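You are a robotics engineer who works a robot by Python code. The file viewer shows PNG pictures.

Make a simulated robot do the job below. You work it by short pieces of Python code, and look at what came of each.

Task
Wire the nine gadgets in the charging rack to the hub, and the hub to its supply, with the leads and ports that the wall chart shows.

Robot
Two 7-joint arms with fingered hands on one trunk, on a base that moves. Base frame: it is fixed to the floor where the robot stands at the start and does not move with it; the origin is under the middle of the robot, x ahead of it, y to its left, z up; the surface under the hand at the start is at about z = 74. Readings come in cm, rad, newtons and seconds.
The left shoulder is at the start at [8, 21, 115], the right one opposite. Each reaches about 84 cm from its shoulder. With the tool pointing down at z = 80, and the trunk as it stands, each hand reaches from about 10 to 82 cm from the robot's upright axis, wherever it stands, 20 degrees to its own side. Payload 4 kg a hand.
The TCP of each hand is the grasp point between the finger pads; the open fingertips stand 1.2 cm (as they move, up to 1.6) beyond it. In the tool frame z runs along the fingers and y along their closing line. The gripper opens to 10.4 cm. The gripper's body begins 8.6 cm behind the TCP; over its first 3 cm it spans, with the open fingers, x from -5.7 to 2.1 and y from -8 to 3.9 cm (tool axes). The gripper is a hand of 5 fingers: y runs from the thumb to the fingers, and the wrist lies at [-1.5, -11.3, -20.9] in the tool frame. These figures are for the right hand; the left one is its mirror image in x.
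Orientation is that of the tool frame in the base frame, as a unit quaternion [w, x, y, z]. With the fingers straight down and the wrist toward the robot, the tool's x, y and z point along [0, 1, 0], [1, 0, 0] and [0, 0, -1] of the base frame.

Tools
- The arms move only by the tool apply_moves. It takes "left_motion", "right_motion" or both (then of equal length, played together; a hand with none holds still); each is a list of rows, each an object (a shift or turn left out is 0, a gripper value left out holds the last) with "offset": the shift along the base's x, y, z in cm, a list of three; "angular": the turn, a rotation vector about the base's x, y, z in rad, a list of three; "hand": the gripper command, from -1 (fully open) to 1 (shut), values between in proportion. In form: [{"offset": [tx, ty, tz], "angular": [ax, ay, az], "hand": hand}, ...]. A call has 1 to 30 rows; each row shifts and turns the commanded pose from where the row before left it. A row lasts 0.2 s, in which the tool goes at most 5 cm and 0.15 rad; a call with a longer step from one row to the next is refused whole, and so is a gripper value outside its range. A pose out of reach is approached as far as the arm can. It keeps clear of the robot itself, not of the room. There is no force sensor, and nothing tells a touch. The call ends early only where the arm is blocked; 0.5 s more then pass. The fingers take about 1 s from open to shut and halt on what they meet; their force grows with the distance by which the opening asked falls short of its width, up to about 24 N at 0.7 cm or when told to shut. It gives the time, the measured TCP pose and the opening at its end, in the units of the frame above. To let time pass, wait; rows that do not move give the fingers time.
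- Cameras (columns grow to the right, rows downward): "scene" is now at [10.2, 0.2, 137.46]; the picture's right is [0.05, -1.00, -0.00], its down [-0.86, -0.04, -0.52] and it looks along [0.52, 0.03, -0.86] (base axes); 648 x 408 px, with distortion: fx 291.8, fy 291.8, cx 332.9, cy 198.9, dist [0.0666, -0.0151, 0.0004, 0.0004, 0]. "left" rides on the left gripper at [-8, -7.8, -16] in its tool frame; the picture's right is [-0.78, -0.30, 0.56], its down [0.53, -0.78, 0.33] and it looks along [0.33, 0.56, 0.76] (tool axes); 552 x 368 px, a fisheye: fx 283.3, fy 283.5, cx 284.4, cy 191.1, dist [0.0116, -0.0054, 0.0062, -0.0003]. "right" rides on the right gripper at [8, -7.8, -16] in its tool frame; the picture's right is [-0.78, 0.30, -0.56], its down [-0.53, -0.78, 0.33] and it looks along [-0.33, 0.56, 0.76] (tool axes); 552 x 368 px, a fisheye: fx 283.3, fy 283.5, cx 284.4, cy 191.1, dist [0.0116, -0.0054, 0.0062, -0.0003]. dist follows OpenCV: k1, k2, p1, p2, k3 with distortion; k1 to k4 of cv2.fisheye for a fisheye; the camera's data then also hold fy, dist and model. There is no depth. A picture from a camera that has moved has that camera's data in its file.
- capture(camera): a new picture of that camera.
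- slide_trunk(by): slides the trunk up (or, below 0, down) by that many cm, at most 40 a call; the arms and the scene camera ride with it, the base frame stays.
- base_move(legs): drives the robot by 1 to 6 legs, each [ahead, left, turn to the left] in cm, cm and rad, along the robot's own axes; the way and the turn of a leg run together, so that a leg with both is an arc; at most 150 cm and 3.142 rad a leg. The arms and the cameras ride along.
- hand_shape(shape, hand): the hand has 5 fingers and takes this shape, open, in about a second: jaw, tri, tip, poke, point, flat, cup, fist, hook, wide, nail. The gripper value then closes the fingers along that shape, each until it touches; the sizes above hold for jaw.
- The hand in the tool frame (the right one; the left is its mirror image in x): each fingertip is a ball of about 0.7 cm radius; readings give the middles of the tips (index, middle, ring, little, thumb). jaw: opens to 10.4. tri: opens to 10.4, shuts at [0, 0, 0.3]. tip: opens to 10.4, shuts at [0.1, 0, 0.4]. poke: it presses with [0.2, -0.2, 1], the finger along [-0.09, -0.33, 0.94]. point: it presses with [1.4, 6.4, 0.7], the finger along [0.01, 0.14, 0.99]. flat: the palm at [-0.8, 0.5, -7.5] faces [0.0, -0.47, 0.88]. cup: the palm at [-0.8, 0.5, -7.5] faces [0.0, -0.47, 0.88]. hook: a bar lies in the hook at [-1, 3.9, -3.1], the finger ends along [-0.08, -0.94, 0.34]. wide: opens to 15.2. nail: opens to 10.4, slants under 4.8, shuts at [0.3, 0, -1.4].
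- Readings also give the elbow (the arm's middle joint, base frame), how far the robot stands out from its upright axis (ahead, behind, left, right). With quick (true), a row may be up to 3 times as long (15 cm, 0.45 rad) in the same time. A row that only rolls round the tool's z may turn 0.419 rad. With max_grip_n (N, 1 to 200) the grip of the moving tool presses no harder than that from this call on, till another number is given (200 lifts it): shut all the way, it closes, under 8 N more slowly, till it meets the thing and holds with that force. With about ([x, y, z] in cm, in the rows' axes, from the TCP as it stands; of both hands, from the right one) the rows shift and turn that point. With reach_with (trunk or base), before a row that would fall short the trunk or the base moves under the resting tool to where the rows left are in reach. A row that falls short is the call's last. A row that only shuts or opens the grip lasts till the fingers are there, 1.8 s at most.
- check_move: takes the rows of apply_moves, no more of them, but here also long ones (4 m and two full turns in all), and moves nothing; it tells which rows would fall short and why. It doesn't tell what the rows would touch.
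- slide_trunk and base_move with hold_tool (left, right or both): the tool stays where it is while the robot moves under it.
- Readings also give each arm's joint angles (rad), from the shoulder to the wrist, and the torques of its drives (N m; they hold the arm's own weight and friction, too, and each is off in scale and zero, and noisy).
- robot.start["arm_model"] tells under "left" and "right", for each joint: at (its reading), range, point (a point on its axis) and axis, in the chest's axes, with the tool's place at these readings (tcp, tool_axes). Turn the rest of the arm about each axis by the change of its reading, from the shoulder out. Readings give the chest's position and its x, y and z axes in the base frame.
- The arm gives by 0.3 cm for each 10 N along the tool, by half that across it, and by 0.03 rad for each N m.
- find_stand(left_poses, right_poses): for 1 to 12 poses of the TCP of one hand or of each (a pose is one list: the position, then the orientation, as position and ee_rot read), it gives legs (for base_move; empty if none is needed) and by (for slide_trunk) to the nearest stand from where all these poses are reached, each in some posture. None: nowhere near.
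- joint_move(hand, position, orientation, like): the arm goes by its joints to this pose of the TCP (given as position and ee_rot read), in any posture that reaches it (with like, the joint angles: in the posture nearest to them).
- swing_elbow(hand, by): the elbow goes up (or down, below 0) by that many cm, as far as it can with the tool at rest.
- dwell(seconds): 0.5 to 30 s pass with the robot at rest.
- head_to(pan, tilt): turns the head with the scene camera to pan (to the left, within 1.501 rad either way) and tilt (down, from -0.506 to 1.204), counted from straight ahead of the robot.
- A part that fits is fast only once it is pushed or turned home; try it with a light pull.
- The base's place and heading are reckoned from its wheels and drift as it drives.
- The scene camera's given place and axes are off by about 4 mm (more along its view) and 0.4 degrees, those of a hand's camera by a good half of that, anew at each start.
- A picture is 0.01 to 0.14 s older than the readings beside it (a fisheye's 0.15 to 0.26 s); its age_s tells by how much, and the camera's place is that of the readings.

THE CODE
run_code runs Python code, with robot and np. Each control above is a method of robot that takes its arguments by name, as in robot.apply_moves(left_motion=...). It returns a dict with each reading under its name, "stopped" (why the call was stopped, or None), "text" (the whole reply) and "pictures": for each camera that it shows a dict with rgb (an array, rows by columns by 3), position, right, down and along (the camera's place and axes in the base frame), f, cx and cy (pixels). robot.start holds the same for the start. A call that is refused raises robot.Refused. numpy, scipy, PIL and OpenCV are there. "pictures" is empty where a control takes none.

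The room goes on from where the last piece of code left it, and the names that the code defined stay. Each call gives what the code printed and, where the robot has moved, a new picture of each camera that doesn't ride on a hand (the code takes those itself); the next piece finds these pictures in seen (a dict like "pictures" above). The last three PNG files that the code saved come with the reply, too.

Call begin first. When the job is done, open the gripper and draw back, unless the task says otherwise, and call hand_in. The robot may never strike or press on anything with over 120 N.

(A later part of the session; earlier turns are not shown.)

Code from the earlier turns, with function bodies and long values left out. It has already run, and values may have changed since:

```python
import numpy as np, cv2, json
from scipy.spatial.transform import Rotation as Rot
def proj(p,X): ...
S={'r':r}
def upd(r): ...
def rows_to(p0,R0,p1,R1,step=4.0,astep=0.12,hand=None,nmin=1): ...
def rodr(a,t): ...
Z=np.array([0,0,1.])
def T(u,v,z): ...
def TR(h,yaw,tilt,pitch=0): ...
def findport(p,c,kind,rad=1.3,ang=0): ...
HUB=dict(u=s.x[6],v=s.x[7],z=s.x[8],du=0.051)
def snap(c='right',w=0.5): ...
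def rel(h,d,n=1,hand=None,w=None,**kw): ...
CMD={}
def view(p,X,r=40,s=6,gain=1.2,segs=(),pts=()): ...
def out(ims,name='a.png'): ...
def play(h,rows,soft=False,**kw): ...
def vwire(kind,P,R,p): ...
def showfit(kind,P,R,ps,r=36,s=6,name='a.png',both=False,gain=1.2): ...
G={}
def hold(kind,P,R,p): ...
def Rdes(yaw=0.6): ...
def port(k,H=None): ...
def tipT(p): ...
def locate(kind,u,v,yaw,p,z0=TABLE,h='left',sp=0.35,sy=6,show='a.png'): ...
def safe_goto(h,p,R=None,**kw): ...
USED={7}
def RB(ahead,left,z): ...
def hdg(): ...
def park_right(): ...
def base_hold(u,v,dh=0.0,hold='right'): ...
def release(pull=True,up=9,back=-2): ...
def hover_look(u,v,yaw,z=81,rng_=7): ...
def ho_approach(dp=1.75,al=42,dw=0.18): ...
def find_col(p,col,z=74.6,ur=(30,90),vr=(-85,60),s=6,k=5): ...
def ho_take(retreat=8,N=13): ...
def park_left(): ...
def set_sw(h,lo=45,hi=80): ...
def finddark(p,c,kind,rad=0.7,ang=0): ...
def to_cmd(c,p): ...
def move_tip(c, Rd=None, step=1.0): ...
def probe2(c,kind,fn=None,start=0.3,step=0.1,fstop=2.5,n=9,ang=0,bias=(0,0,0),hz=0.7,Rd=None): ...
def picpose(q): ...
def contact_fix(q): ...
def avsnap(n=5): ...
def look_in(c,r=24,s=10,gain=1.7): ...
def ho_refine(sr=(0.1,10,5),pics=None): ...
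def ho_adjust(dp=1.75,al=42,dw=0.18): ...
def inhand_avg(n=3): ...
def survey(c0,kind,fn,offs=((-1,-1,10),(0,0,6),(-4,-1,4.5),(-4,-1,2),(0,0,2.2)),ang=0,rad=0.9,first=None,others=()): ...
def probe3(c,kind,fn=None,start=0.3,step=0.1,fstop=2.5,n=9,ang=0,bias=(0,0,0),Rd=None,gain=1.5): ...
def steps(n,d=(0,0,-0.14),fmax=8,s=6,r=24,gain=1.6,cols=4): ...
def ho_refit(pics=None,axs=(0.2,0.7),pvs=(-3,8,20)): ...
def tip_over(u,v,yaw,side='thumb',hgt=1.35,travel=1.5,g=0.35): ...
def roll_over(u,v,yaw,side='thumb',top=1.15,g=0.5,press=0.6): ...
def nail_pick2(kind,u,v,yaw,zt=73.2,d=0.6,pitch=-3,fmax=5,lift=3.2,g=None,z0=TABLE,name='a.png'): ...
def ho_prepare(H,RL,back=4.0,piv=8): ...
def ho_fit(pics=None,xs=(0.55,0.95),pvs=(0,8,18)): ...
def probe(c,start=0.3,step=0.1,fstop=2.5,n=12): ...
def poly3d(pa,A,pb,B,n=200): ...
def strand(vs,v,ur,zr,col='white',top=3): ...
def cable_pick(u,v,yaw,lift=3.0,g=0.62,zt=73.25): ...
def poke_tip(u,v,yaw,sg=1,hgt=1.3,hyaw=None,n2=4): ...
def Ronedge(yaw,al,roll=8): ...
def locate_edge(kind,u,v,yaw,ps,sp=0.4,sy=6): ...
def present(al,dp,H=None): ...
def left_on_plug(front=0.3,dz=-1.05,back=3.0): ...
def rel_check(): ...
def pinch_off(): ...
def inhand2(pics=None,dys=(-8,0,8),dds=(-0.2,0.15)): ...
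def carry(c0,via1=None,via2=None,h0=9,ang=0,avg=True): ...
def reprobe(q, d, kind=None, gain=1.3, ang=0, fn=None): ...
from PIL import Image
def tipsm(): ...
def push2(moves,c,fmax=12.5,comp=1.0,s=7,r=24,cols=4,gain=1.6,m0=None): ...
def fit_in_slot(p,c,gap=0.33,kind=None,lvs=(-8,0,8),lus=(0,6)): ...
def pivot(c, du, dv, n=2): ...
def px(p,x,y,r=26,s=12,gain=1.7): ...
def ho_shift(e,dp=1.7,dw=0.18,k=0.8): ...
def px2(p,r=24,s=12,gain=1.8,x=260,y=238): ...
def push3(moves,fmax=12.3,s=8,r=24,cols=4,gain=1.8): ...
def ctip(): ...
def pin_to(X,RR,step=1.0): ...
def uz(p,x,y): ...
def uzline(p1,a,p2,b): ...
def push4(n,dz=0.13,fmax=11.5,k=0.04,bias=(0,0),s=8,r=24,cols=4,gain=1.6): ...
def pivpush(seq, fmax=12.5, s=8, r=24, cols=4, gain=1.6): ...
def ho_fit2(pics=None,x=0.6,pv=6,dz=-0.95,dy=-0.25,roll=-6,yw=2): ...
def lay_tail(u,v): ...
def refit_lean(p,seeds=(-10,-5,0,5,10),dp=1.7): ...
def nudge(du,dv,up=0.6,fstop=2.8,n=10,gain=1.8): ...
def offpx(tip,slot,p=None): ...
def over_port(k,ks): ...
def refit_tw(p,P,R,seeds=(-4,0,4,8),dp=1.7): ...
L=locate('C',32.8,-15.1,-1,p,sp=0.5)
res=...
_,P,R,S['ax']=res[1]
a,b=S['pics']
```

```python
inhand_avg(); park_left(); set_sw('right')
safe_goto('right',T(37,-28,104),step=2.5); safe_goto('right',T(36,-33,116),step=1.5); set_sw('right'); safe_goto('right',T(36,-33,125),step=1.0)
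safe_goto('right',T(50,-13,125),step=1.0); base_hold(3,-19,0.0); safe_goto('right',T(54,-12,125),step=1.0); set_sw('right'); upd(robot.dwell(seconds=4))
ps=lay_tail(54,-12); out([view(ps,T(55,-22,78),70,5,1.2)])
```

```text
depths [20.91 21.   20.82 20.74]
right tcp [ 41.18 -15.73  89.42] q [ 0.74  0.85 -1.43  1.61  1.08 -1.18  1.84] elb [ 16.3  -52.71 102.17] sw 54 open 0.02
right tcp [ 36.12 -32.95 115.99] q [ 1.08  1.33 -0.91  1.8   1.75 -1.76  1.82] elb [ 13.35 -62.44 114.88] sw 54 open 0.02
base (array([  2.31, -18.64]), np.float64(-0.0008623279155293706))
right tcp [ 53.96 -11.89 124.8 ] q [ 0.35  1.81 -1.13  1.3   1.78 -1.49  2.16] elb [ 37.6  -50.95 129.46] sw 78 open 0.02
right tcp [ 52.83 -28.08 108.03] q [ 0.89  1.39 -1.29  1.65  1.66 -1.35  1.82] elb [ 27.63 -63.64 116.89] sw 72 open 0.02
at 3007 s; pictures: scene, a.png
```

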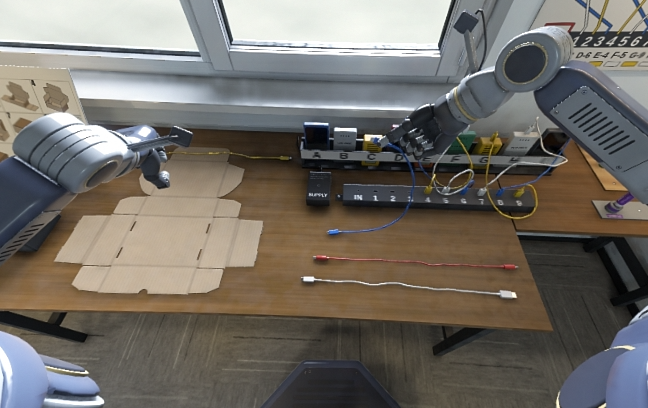

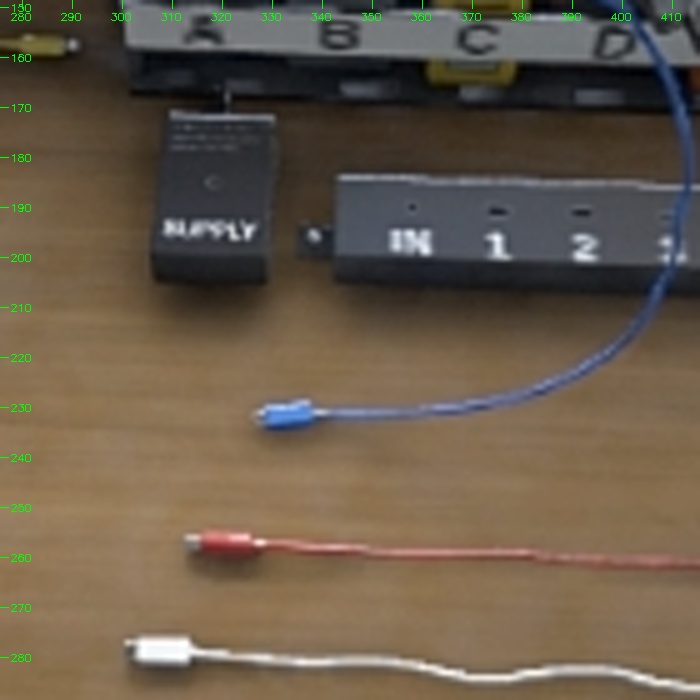

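```python
p=over_port(3,[0,1,2,3])
```

```text
(True, array([ 0.35,  0.72, -1.29,  1.04, -0.36, -1.25,  0.88]), 0.76, 50)
right tcp [ 58.39 -41.07  96.9 ] q [ 0.58  1.12 -1.56  1.67  0.09 -1.74  0.84] elb [ 32.12 -55.75 110.  ] sw 70 open 0.02
right tcp [ 60.41 -40.92  88.9 ] q [ 0.55  1.   -1.66  1.46 -0.02 -1.56  0.96] elb [ 31.24 -54.51 107.13] sw 70 open 0.02
autofit shift [-0.03  0.   -0.01] rot [-0.58 -0.52  0.05] ax -0.00 score 16.2
coarse [-0.11 -0.11  0.  ] 8.4
hub shift [-0.02  0.04  0.05] ang -1.52 {0: 20.0, 1: 21.0, 2: 14.0, 3: 11.0}
[ 64.31 -41.01  77.21] [0.23, 0.71, 0.44] [-0.18, -0.85, 0.25]
at 3016 s; pictures: scene, b.png, a.png
```

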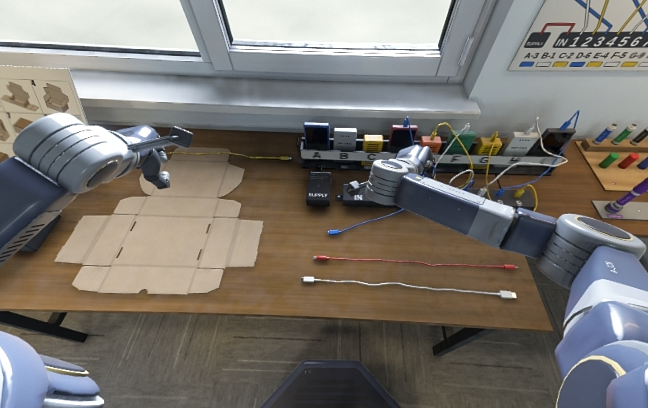

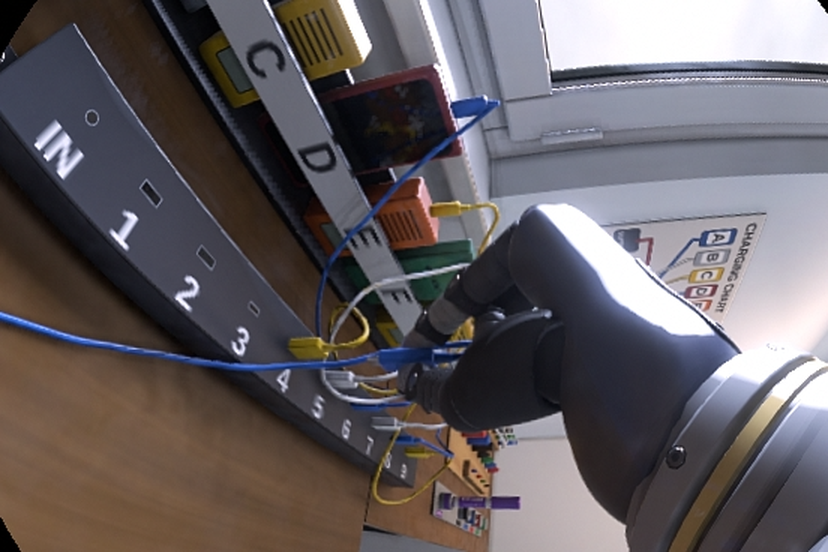

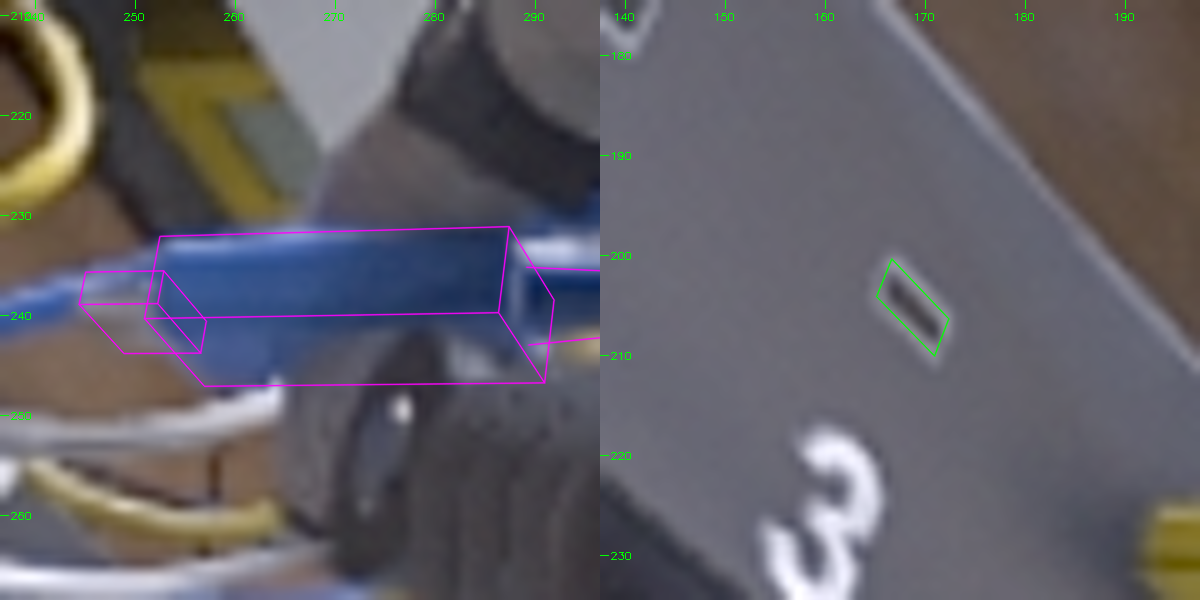

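```python
c0=port(3); p=move_tip(c0+[0,0,3],Rdes(-1)); res=refit_lean(p,seeds=(-4,0,4,8,12)); _,P,R=res[0]; res=refit_tw(p,P,R,seeds=(-5,0,5)); _,P,R=res[0]
print(S['r']['right_fingertips'][0],S['r']['right_fingertips'][4])
out([view(p,P+Z*0.7,28,12,1.8,segs=[(vwire(G['kind'],P,R,p),(255,0,255))]),view(p,P+Z*0.7,28,12,1.8)])
```

```text
-4 15.7 up [-0.04  0.06  1.  ] w [ 0.01  1.   -0.06] tip shift [ 0.07 -0.15  0.05]
0 15.9 up [-0.   -0.02  1.  ] w [0.01 1.   0.02] tip shift [-0.02  0.04 -0.04]
4 15.8 up [ 0.01 -0.05  1.  ] w [0.01 1.   0.05] tip shift [-0.06  0.12 -0.03]
8 15.2 up [ 0.03 -0.1   0.99] w [0.01 1.   0.1 ] tip shift [-0.09  0.23 -0.04]
12 15.4 up [ 0.07 -0.19  0.98] w [0.02 0.98 0.19] tip shift [-0.22  0.46 -0.07]
-5 15.5 up [-0.01 -0.02  1.  ] w [-0.06  1.    0.02]
0 15.9 up [-0.   -0.02  1.  ] w [0.01 1.   0.02]
5 15.7 up [-0.   -0.02  1.  ] w [0.07 1.   0.02]
[0.23, 0.71, 0.44] [-0.18, -0.85, 0.25]
at 3019 s; pictures: scene, a.png
```

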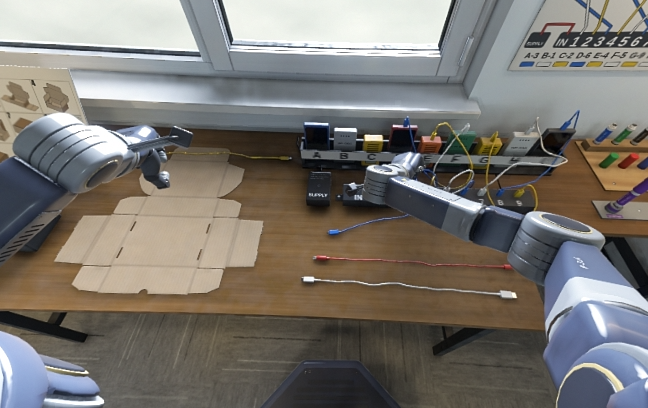

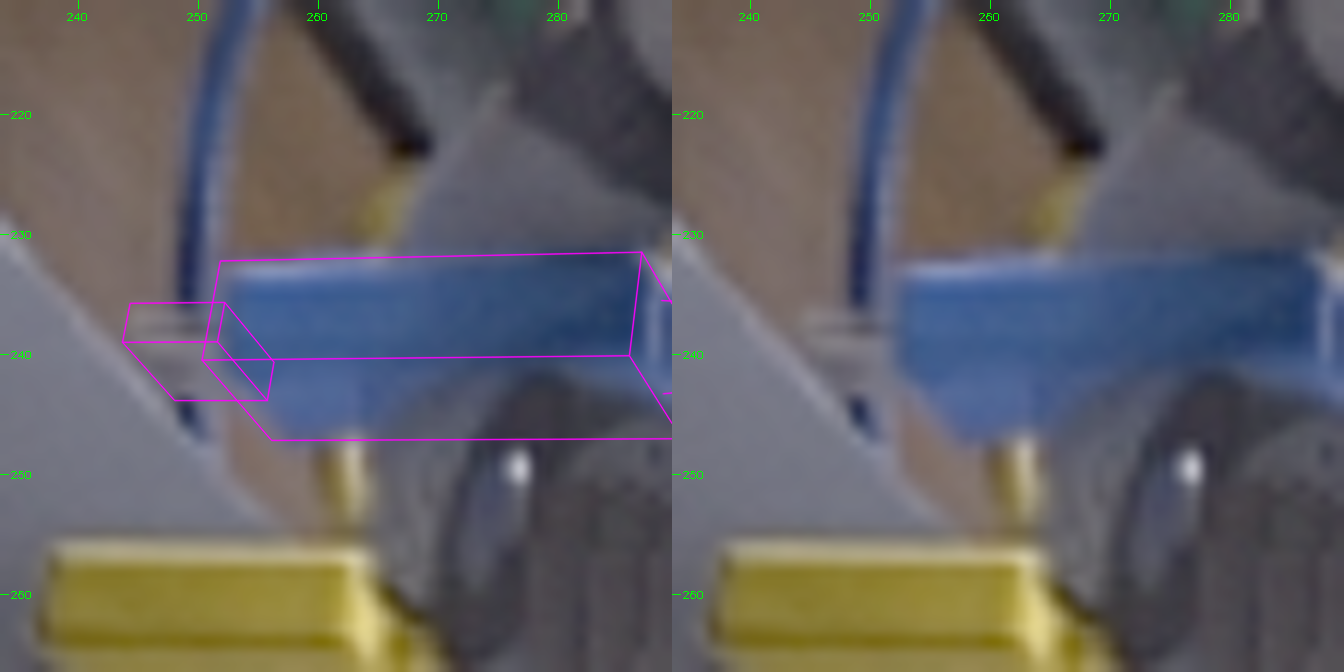

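```python
hold('C',P,R,p)
c=survey(c0,'C',findport,offs=((0,0,4),(-2,0,3.0),(0,0,2.2)),rad=0.4,ang=HUB['ang'],first=p)
c=0.5*(c+c0); q=probe3(c,'C',fn=findport,Rd=Rdes(-1.3),ang=HUB['ang'],gain=1.8); print(proj(S['pre'],T(*tipT(S['pre']))),proj(S['pre'],T(*q)))
```

```text
tri [ 64.34 -41.01  77.26] d [ 0.03 -0.    0.05] res [0.084, 0.008, 0.112, 0.074] sc [34, 35, 32, 30]
autofit shift [-0.05 -0.    0.01] rot [-0.06 -0.54 -0.07] ax -0.01 score 12.7
tilt [ 0.    0.01 -1.  ] yaw -0.6740389409377354
pic-CMD sd [0.05 0.05 0.08] local [ 0.02 -0.04  0.  ] 21 tilt [-0.  0. -1.]
[[ 0.2   0.1   0.   -0.1  -0.2 ]
 [-0.28  0.31  0.14  2.23  3.76]]
[[247.07 240.01]] [[238.71 240.51]]
at 3036 s; pictures: scene, a.png
```

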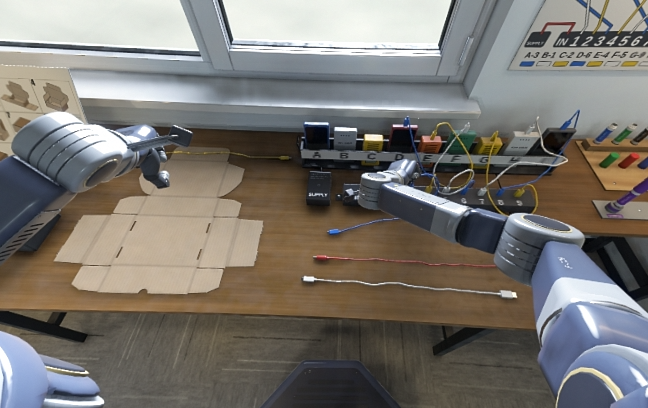

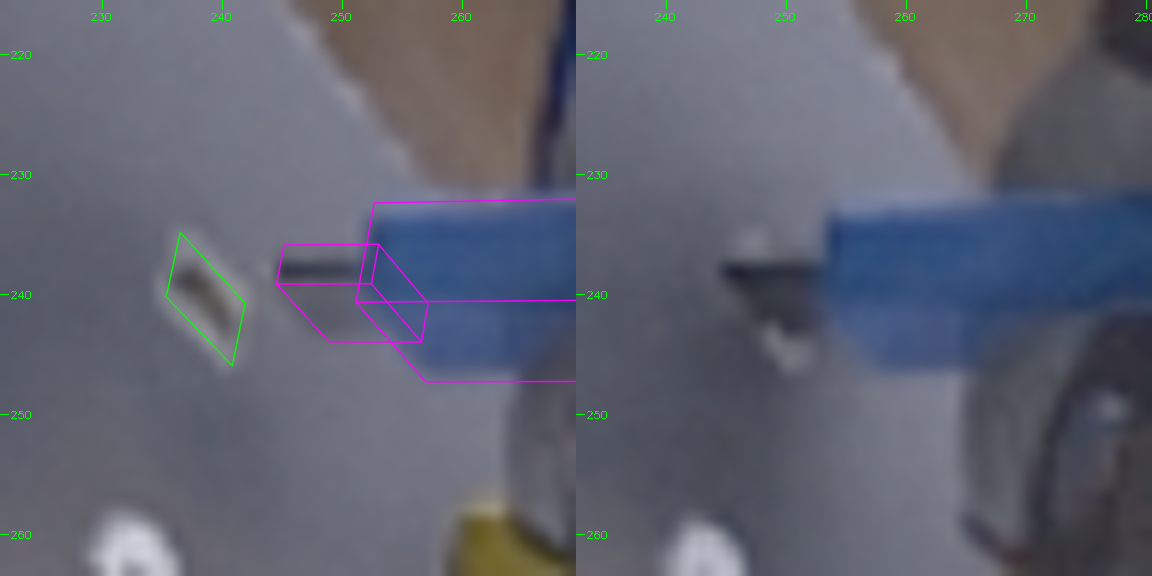

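```python
d=offpx((247.7,240.0),(249.2,240.5)); nudge(d[0],d[1]-0.03,up=0.6)
```

```text
slot-tip [ 0.07 -0.26  0.  ]
[[0.35 0.25 0.15 0.05]
 [0.01 0.25 2.26 3.02]] [0.4  0.05 3.02]
at 3043 s; pictures: scene, a.png
```

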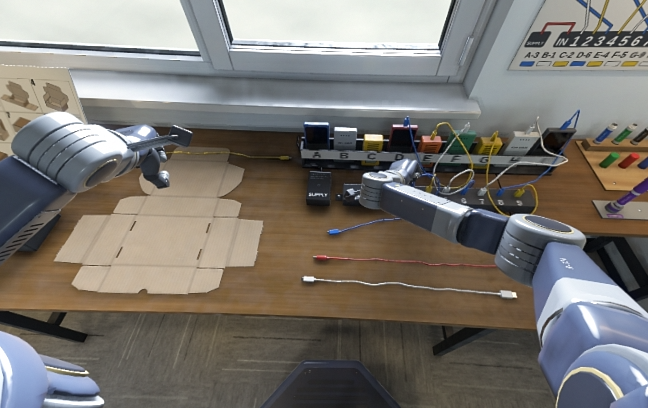

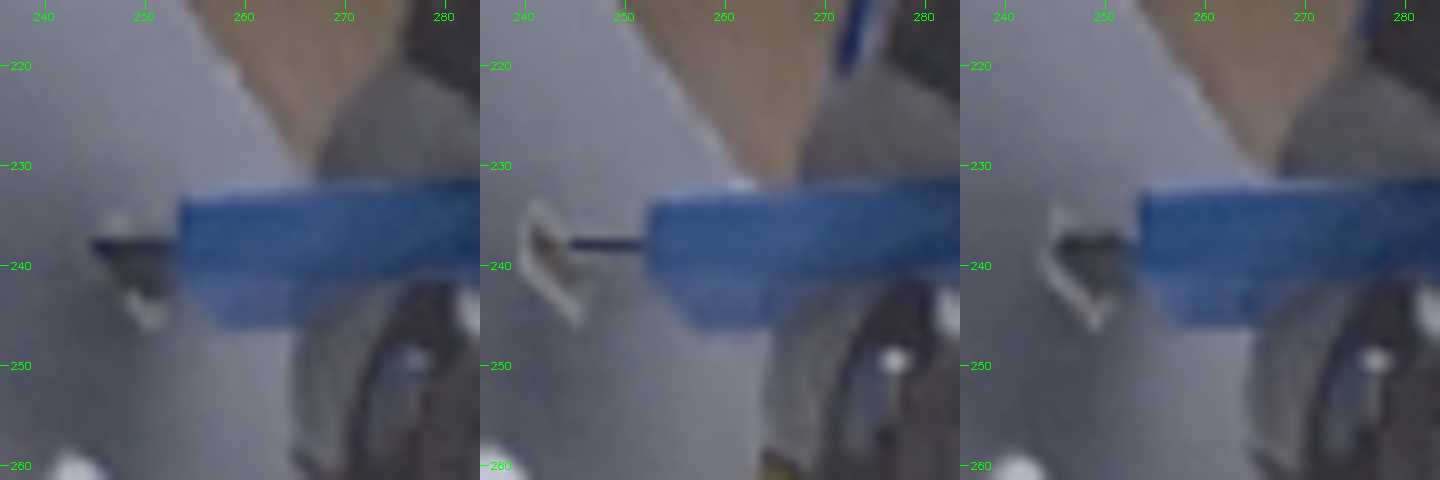

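```python
nudge(-0.035,0.11,up=0.55)
```

```text
[[ 0.3   0.2   0.1   0.  ]
 [ 0.67 -0.07  1.2   3.13]] [ 0.31 -0.54  3.13]
at 3049 s; pictures: scene, a.png
```

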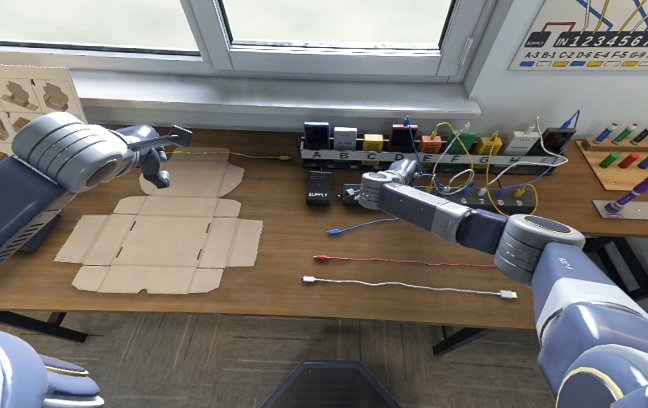

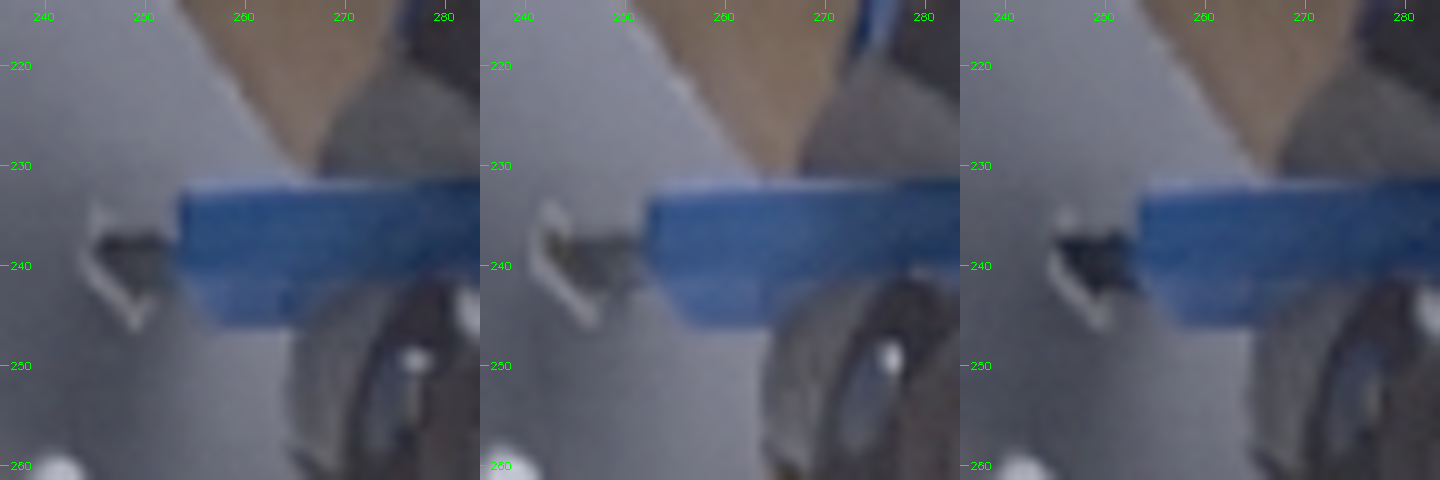

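```python
def twist(deg,c=None):
    c=T(*(ctip() if c is None else c)); dR=rodr(Z,np.radians(deg)); p0,R0=CMD['right']
    play('right',rows_to(p0,R0,c+dR@(p0-c),dR@R0,0.3,0.04))
rel('right',(0,0,0.5)); twist(-4); rel('right',(0,0,-0.3)); nudge(-0.02,-0.04,up=0.35)
```

```text
[[ 0.1  -0.   -0.1  -0.2  -0.3 ]
 [-0.01  0.95  2.01  2.62  3.83]] [ 1.42 -0.46  3.83]
at 3059 s; pictures: scene, a.png
```

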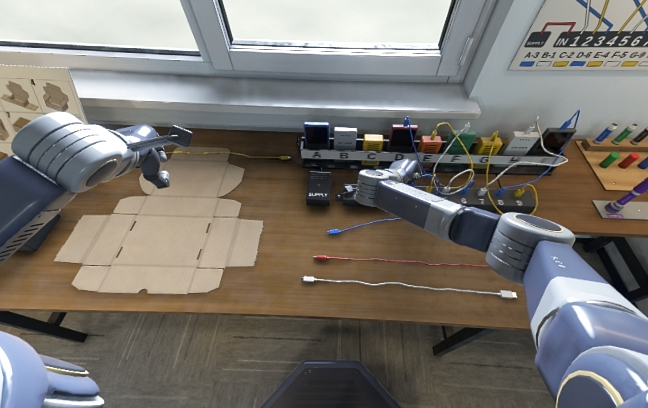

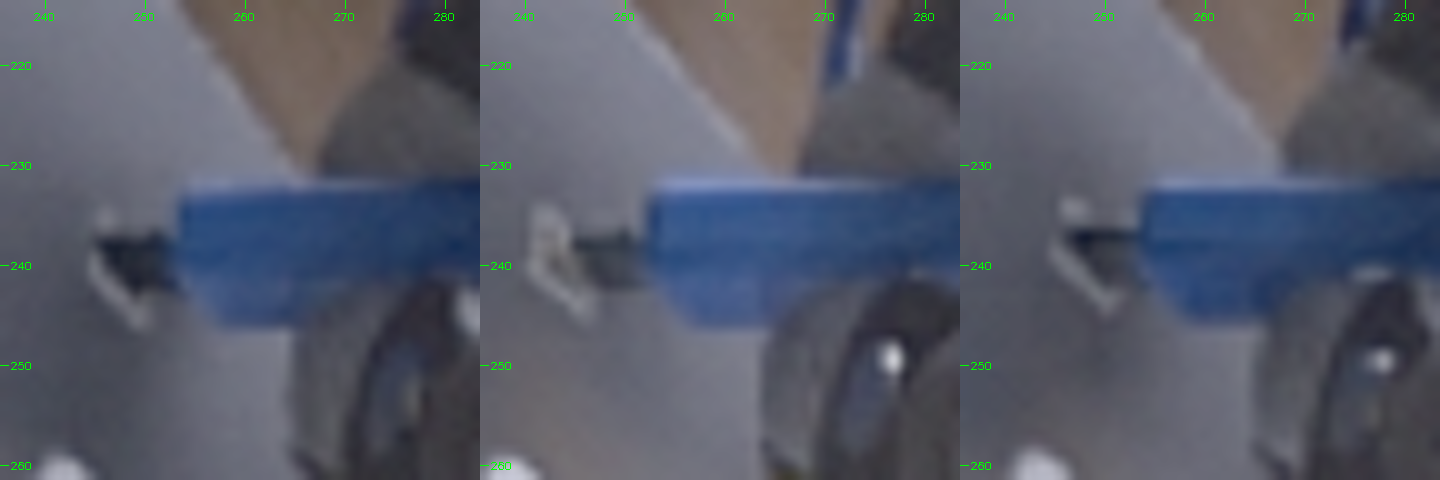

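```python
pivpush([(-0.3,0.5,0.12)]*4,fmax=8,gain=1.8)
```

```text
[[ 1.4  1.3  0.1  1.6]
 [-1.2 -1.4 -0.7 -1.9]
 [ 5.1  6.9  7.8  7.7]] thumb [-0.36, -0.85, 0.29] idx [0.24, 0.86, 0.54]
at 3063 s; pictures: scene, a.png
```

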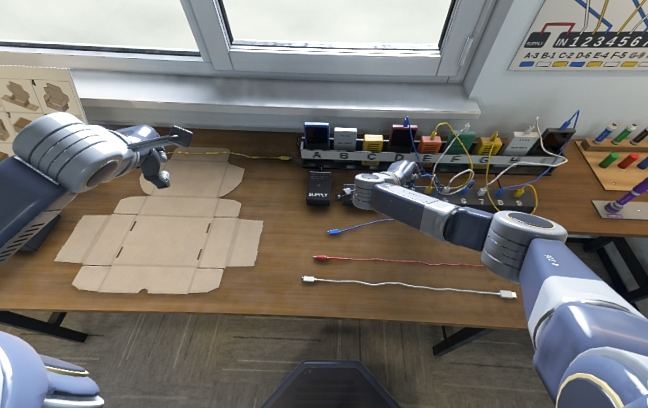

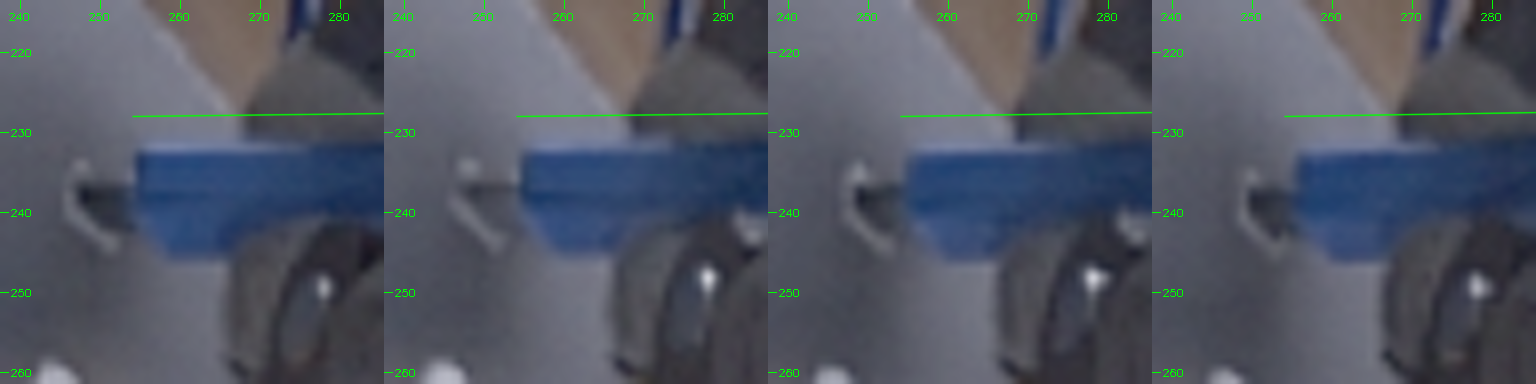

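```python
pivpush([(-0.9,1.2,0.06)]*3+[(-0.3,0.3,0.11)]*5,fmax=11.8,gain=1.8)
```

```text
[[ 1.5  0.3  0.5  0.3  0.4  0.9  0.1  0.6]
 [-1.7 -0.4 -0.5 -0.3  0.1 -0.6 -1.1 -1.5]
 [ 7.1  8.1  8.5  9.7 10.5  8.6  9.9 11.1]] thumb [-0.32, -0.8, 0.29] idx [0.24, 0.86, 0.54]
at 3071 s; pictures: scene, a.png
```

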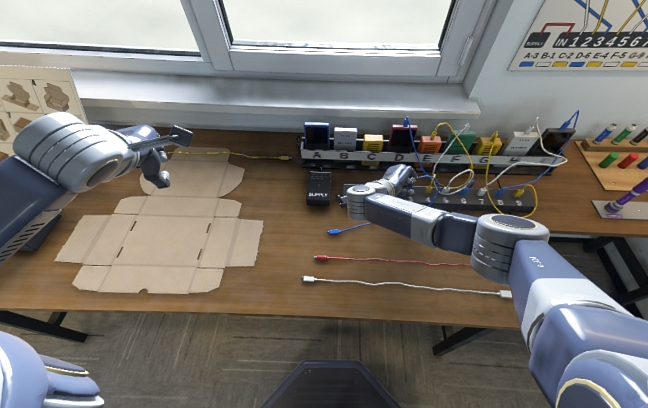

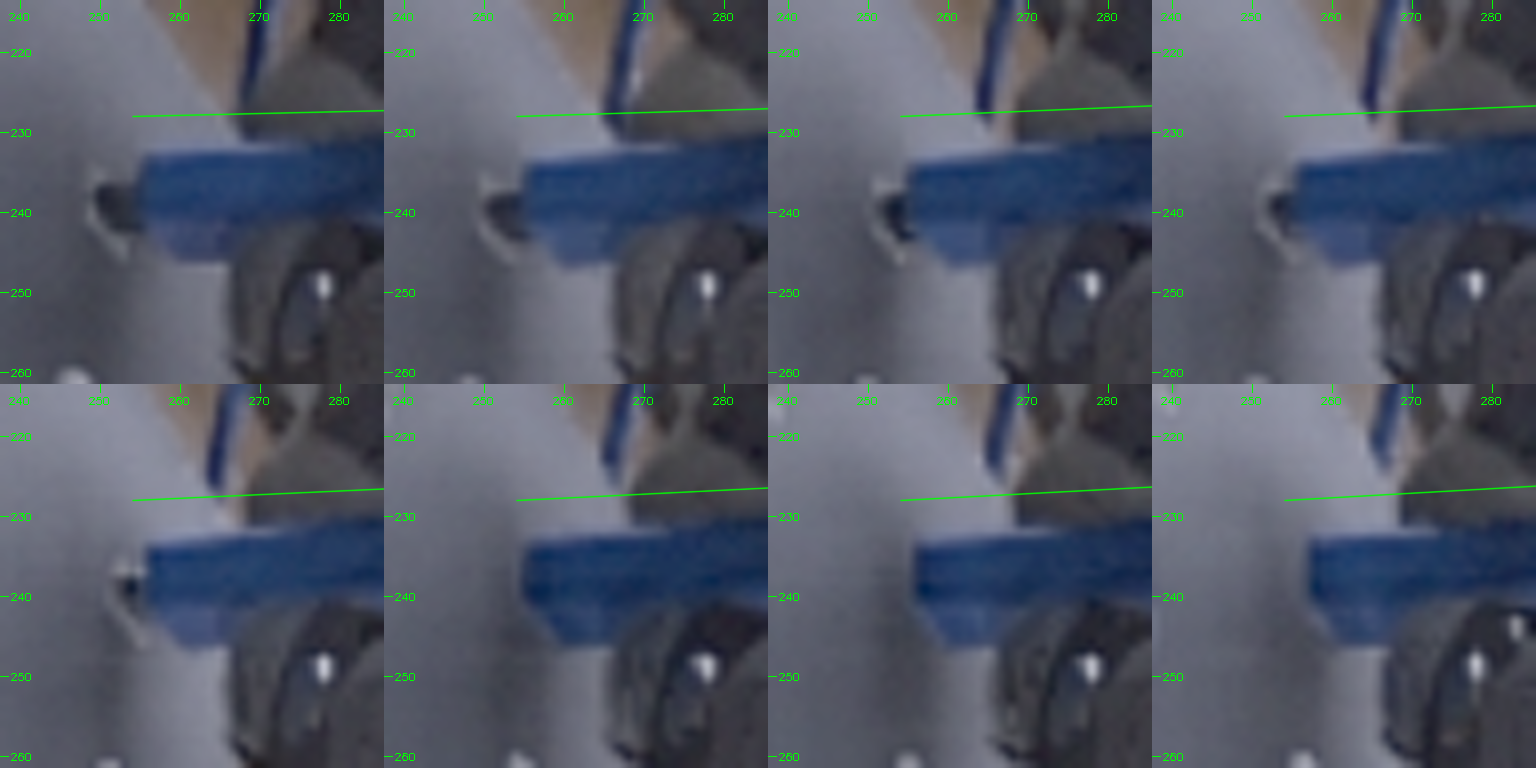

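```python
pivot(ctip()+[0,0,0.9],1.5,-2)
p=release(pull=True,up=8,back=-1); USED.add(3); Image.open('a.png').save('c.png')
rel('right',(-5,3,12),5); park_right(); set_sw('right')
ps=snap('scene'); b=find_col(ps,'blue',ur=(46,60),vr=(-30,-5)); print(b)
p=hover_look(52,-16.5,0); set_sw('left'); p=snap('left'); out([view(p,T(52,-17.5,74.5),40,8,1.1)])
```

```text
pull [8.0, 5.9, 2.8, 1.0, -3.0]
right tcp [ 50.49 -48.79 105.92] q [ 1.51  1.11 -1.25  1.99  1.23 -1.1   0.24] elb [ 10.19 -65.99 109.26] sw 58 open 2.37
[(np.float64(52.9), np.float64(-18.5), 58)]
left tcp [ 52.93 -13.28  80.87] q [ 0.54  0.89 -1.77  1.58  0.19 -1.2   1.36] elb [ 29.8   16.4  104.82] sw 66 open 2.47
left tcp [ 52.85 -13.35  80.87] q [ 0.54  0.89 -1.77  1.58  0.19 -1.19  1.35] elb [ 29.8   16.4  104.82] sw 66 open 2.47
at 3092 s; pictures: scene, c.png, b.png, a.png
```

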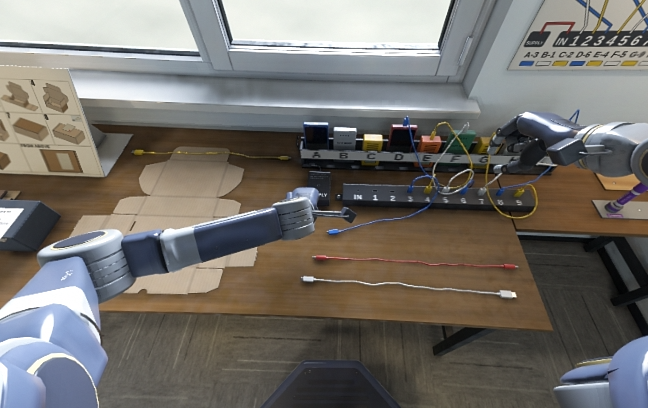

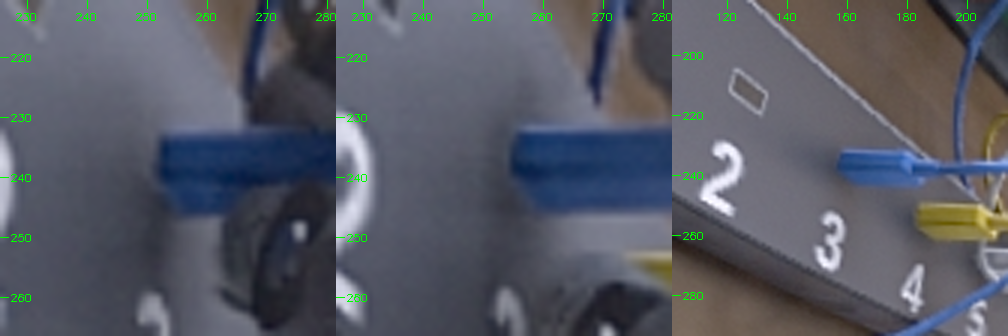

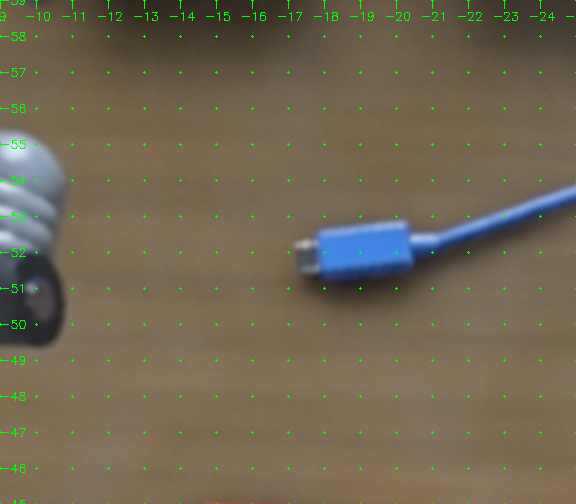

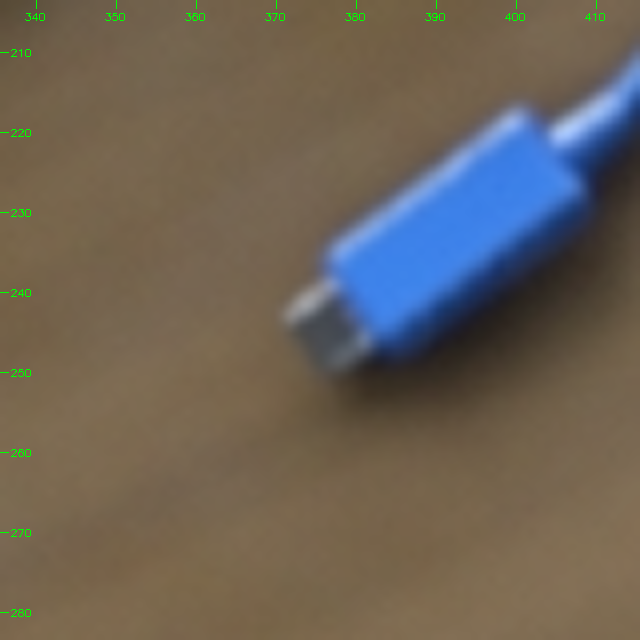

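```python
def best_ho(xs=(0.55,0.7),pvs=(2,7),dz=-0.9,dy=-0.25):
    res=[ho_fit2(S['pics'],x=x,dz=dz,pv=pv,dy=dy) for x in xs for pv in pvs]; w=np.exp([r[0] for r in res]-np.max([r[0] for r in res])); w=np.sqrt(w); w/=w.sum()
    P=sum(a*r[1] for a,r in zip(w,res)); R=Rot.from_matrix(np.array([r[2] for r in res])).mean(weights=w).as_matrix(); S['ax']=sum(a*r[3] for a,r in zip(w,res))
    S['ho']=(P,R); showfit(G['kind'],P,R,list(S['pics']),r=36,s=8,gain=1.2)
L=locate('C',52,-17.8,5,p,show=None); nail_pick2('C',*L); Image.open('a.png').save('b.png')
if 0.55<S['r']['left_opening']<1.1:
    rel('left',(1,0,7),4); ho_prepare(RB(51,1,88),TR('left',hdg()-18,-10,-35)); best_ho()
```

```text
plug at [ 52.   -17.8   74.47] yaw 7.4 score 29.4
plug at [ 51.87 -17.8   74.47] yaw 7.1 score 17.5
corr [-0.13 -0.  ] touch: lag -0.07 0.04 [-1.22  0.34  4.34] [74.74 74.54]
grip 0.97
lifted, opening 0.71
left tcp [ 53.22 -17.52  88.05] q [ 0.83  0.83 -2.06  1.75 -0.62 -0.82  1.77] elb [ 24.34  20.36 103.61] sw 66 open 0.7
right tcp [ 54.42 -21.85  90.39] q [ 0.57  1.   -1.28  1.21  1.43 -1.32  1.32] elb [ 30.53 -54.29 106.56] sw 58 open 2.69
score 22.3 in left tool [ 0.65 -0.11 -0.95] rot [-4.65  8.3   2.9 ] ax -0.16 open 0.74
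a [ 0.26  0.96 -0.03]
right {'lit': [52, -28, 87], 'litk': [53, -32, 90], 'idxk': [59, -28, 91], 'thb': [56, -24, 97], 'wrist': [53, -36, 108], 'cam': [61, -29, 108]}
score 19.8 in left tool [ 0.68 -0.32 -0.77] rot [-5.38  3.72  0.46] ax -0.18
score 21.7 in left tool [ 0.68 -0.33 -0.85] rot [-5.9   6.73 -0.23] ax -0.14
score 20.8 in left tool [ 0.73 -0.31 -0.77] rot [-5.48  3.79  0.63] ax -0.21
score 22.6 in left tool [ 0.72 -0.33 -0.85] rot [-5.91  6.66 -0.11] ax -0.17
at 3111 s; pictures: scene, b.png, a.png
```

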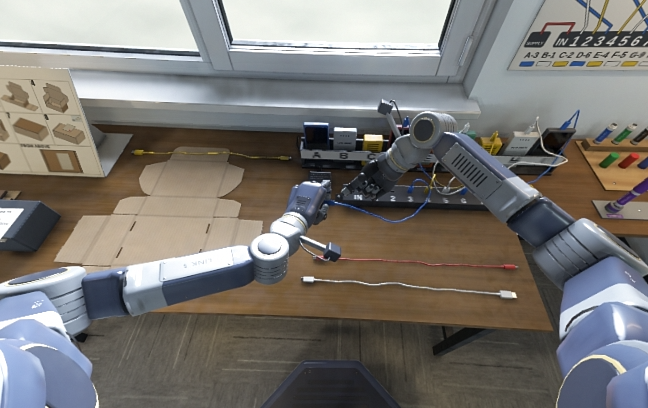

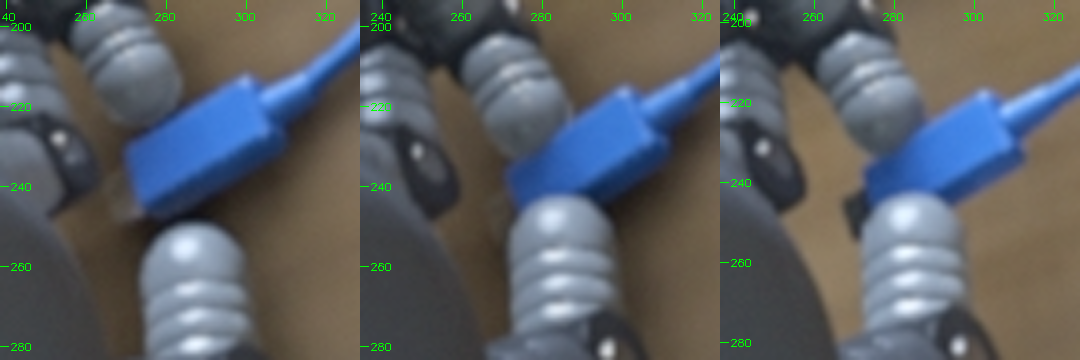

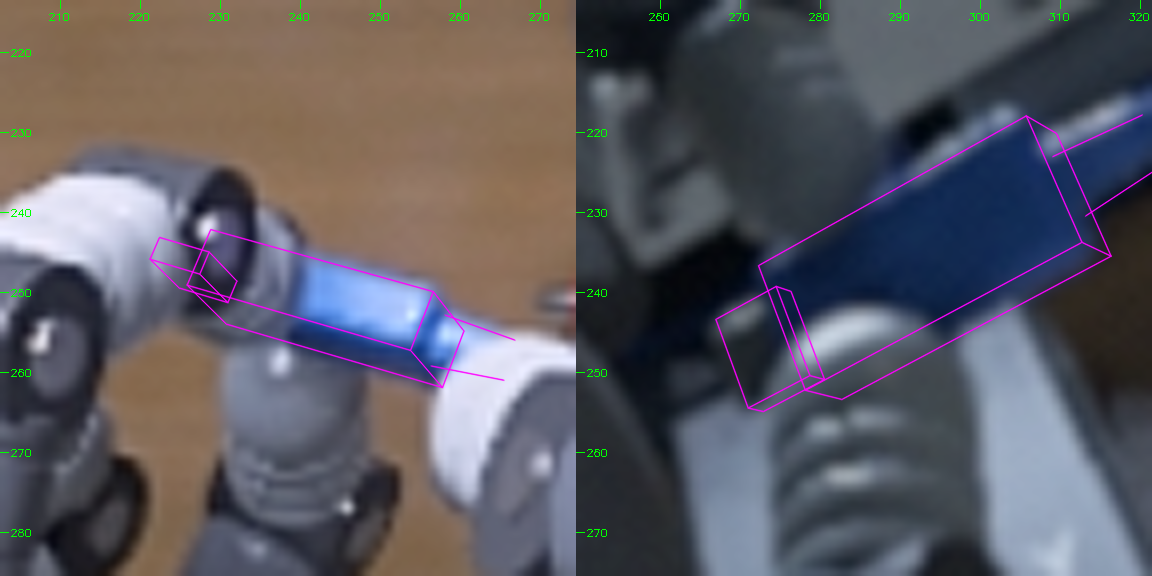

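```python
P,R=S['ho']; S['ho']=(P+0.16*R[:,1],R)
def approach(dp=1.8,al=34,dw=0.12):
    ho_approach(dp=dp,al=al,dw=dw); e=ho_refine(); a,b=S['pics']; out([px(a,275,238,40,7,1.1),px(b,297,230,40,7,1.8)],'b.png'); return e
e=approach()
```

```text
left opening 0.74
score 19.8 ax -0.03 PIN in plug frame [-1.88  0.35 -0.02] axis vs natural [ 0.99 -0.09 -0.06]
at 3114 s; pictures: scene, a.png, b.png
```

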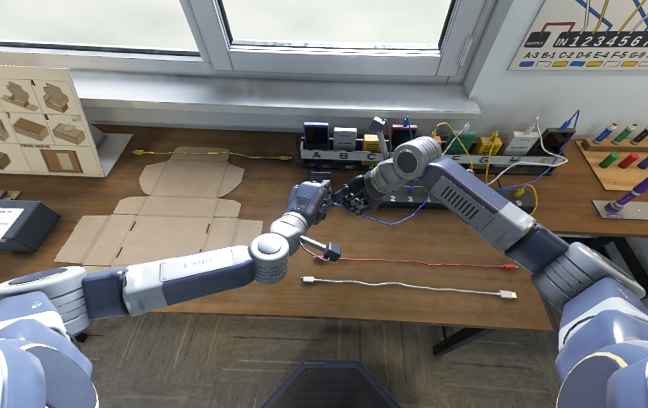

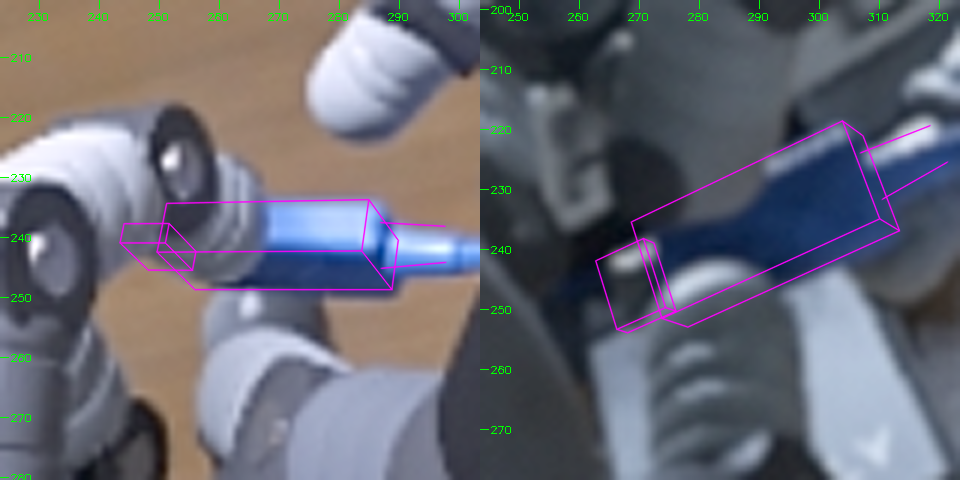

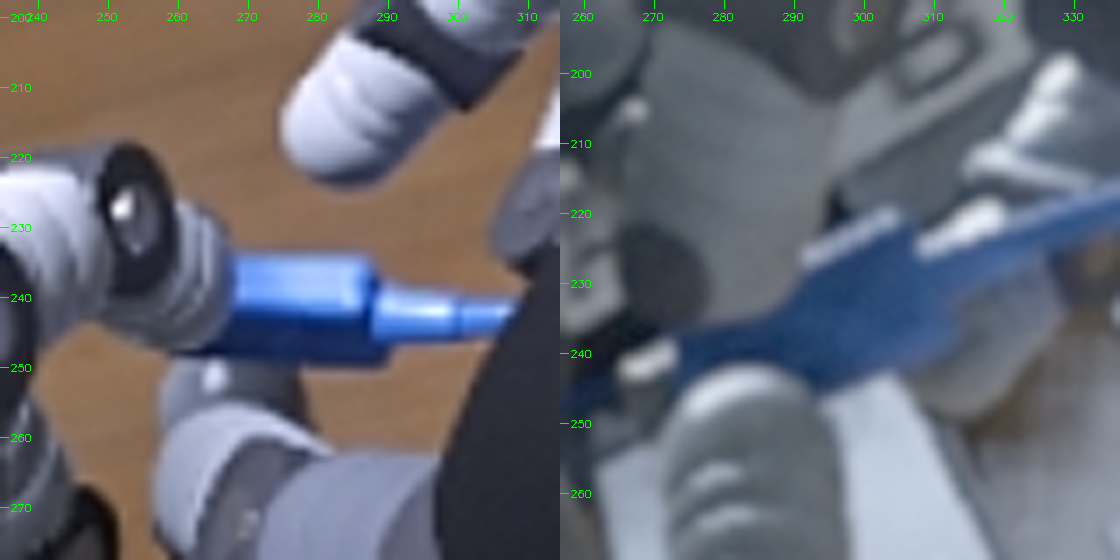

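```python
def recheck():
    e=ho_refine(); a,b=S['pics']; out([px(a,275,238,40,7,1.1),px(b,297,230,40,7,1.8)],'b.png'); return e
ho_shift(np.array([-1.84,0.42,0.02]),dp=1.75,dw=0.1,k=1.0); e=recheck()
```

```text
score 21.5 ax -0.03 PIN in plug frame [-1.72  0.06  0.03] axis vs natural [ 0.99 -0.08 -0.12]
at 3115 s; pictures: scene, a.png, b.png
```

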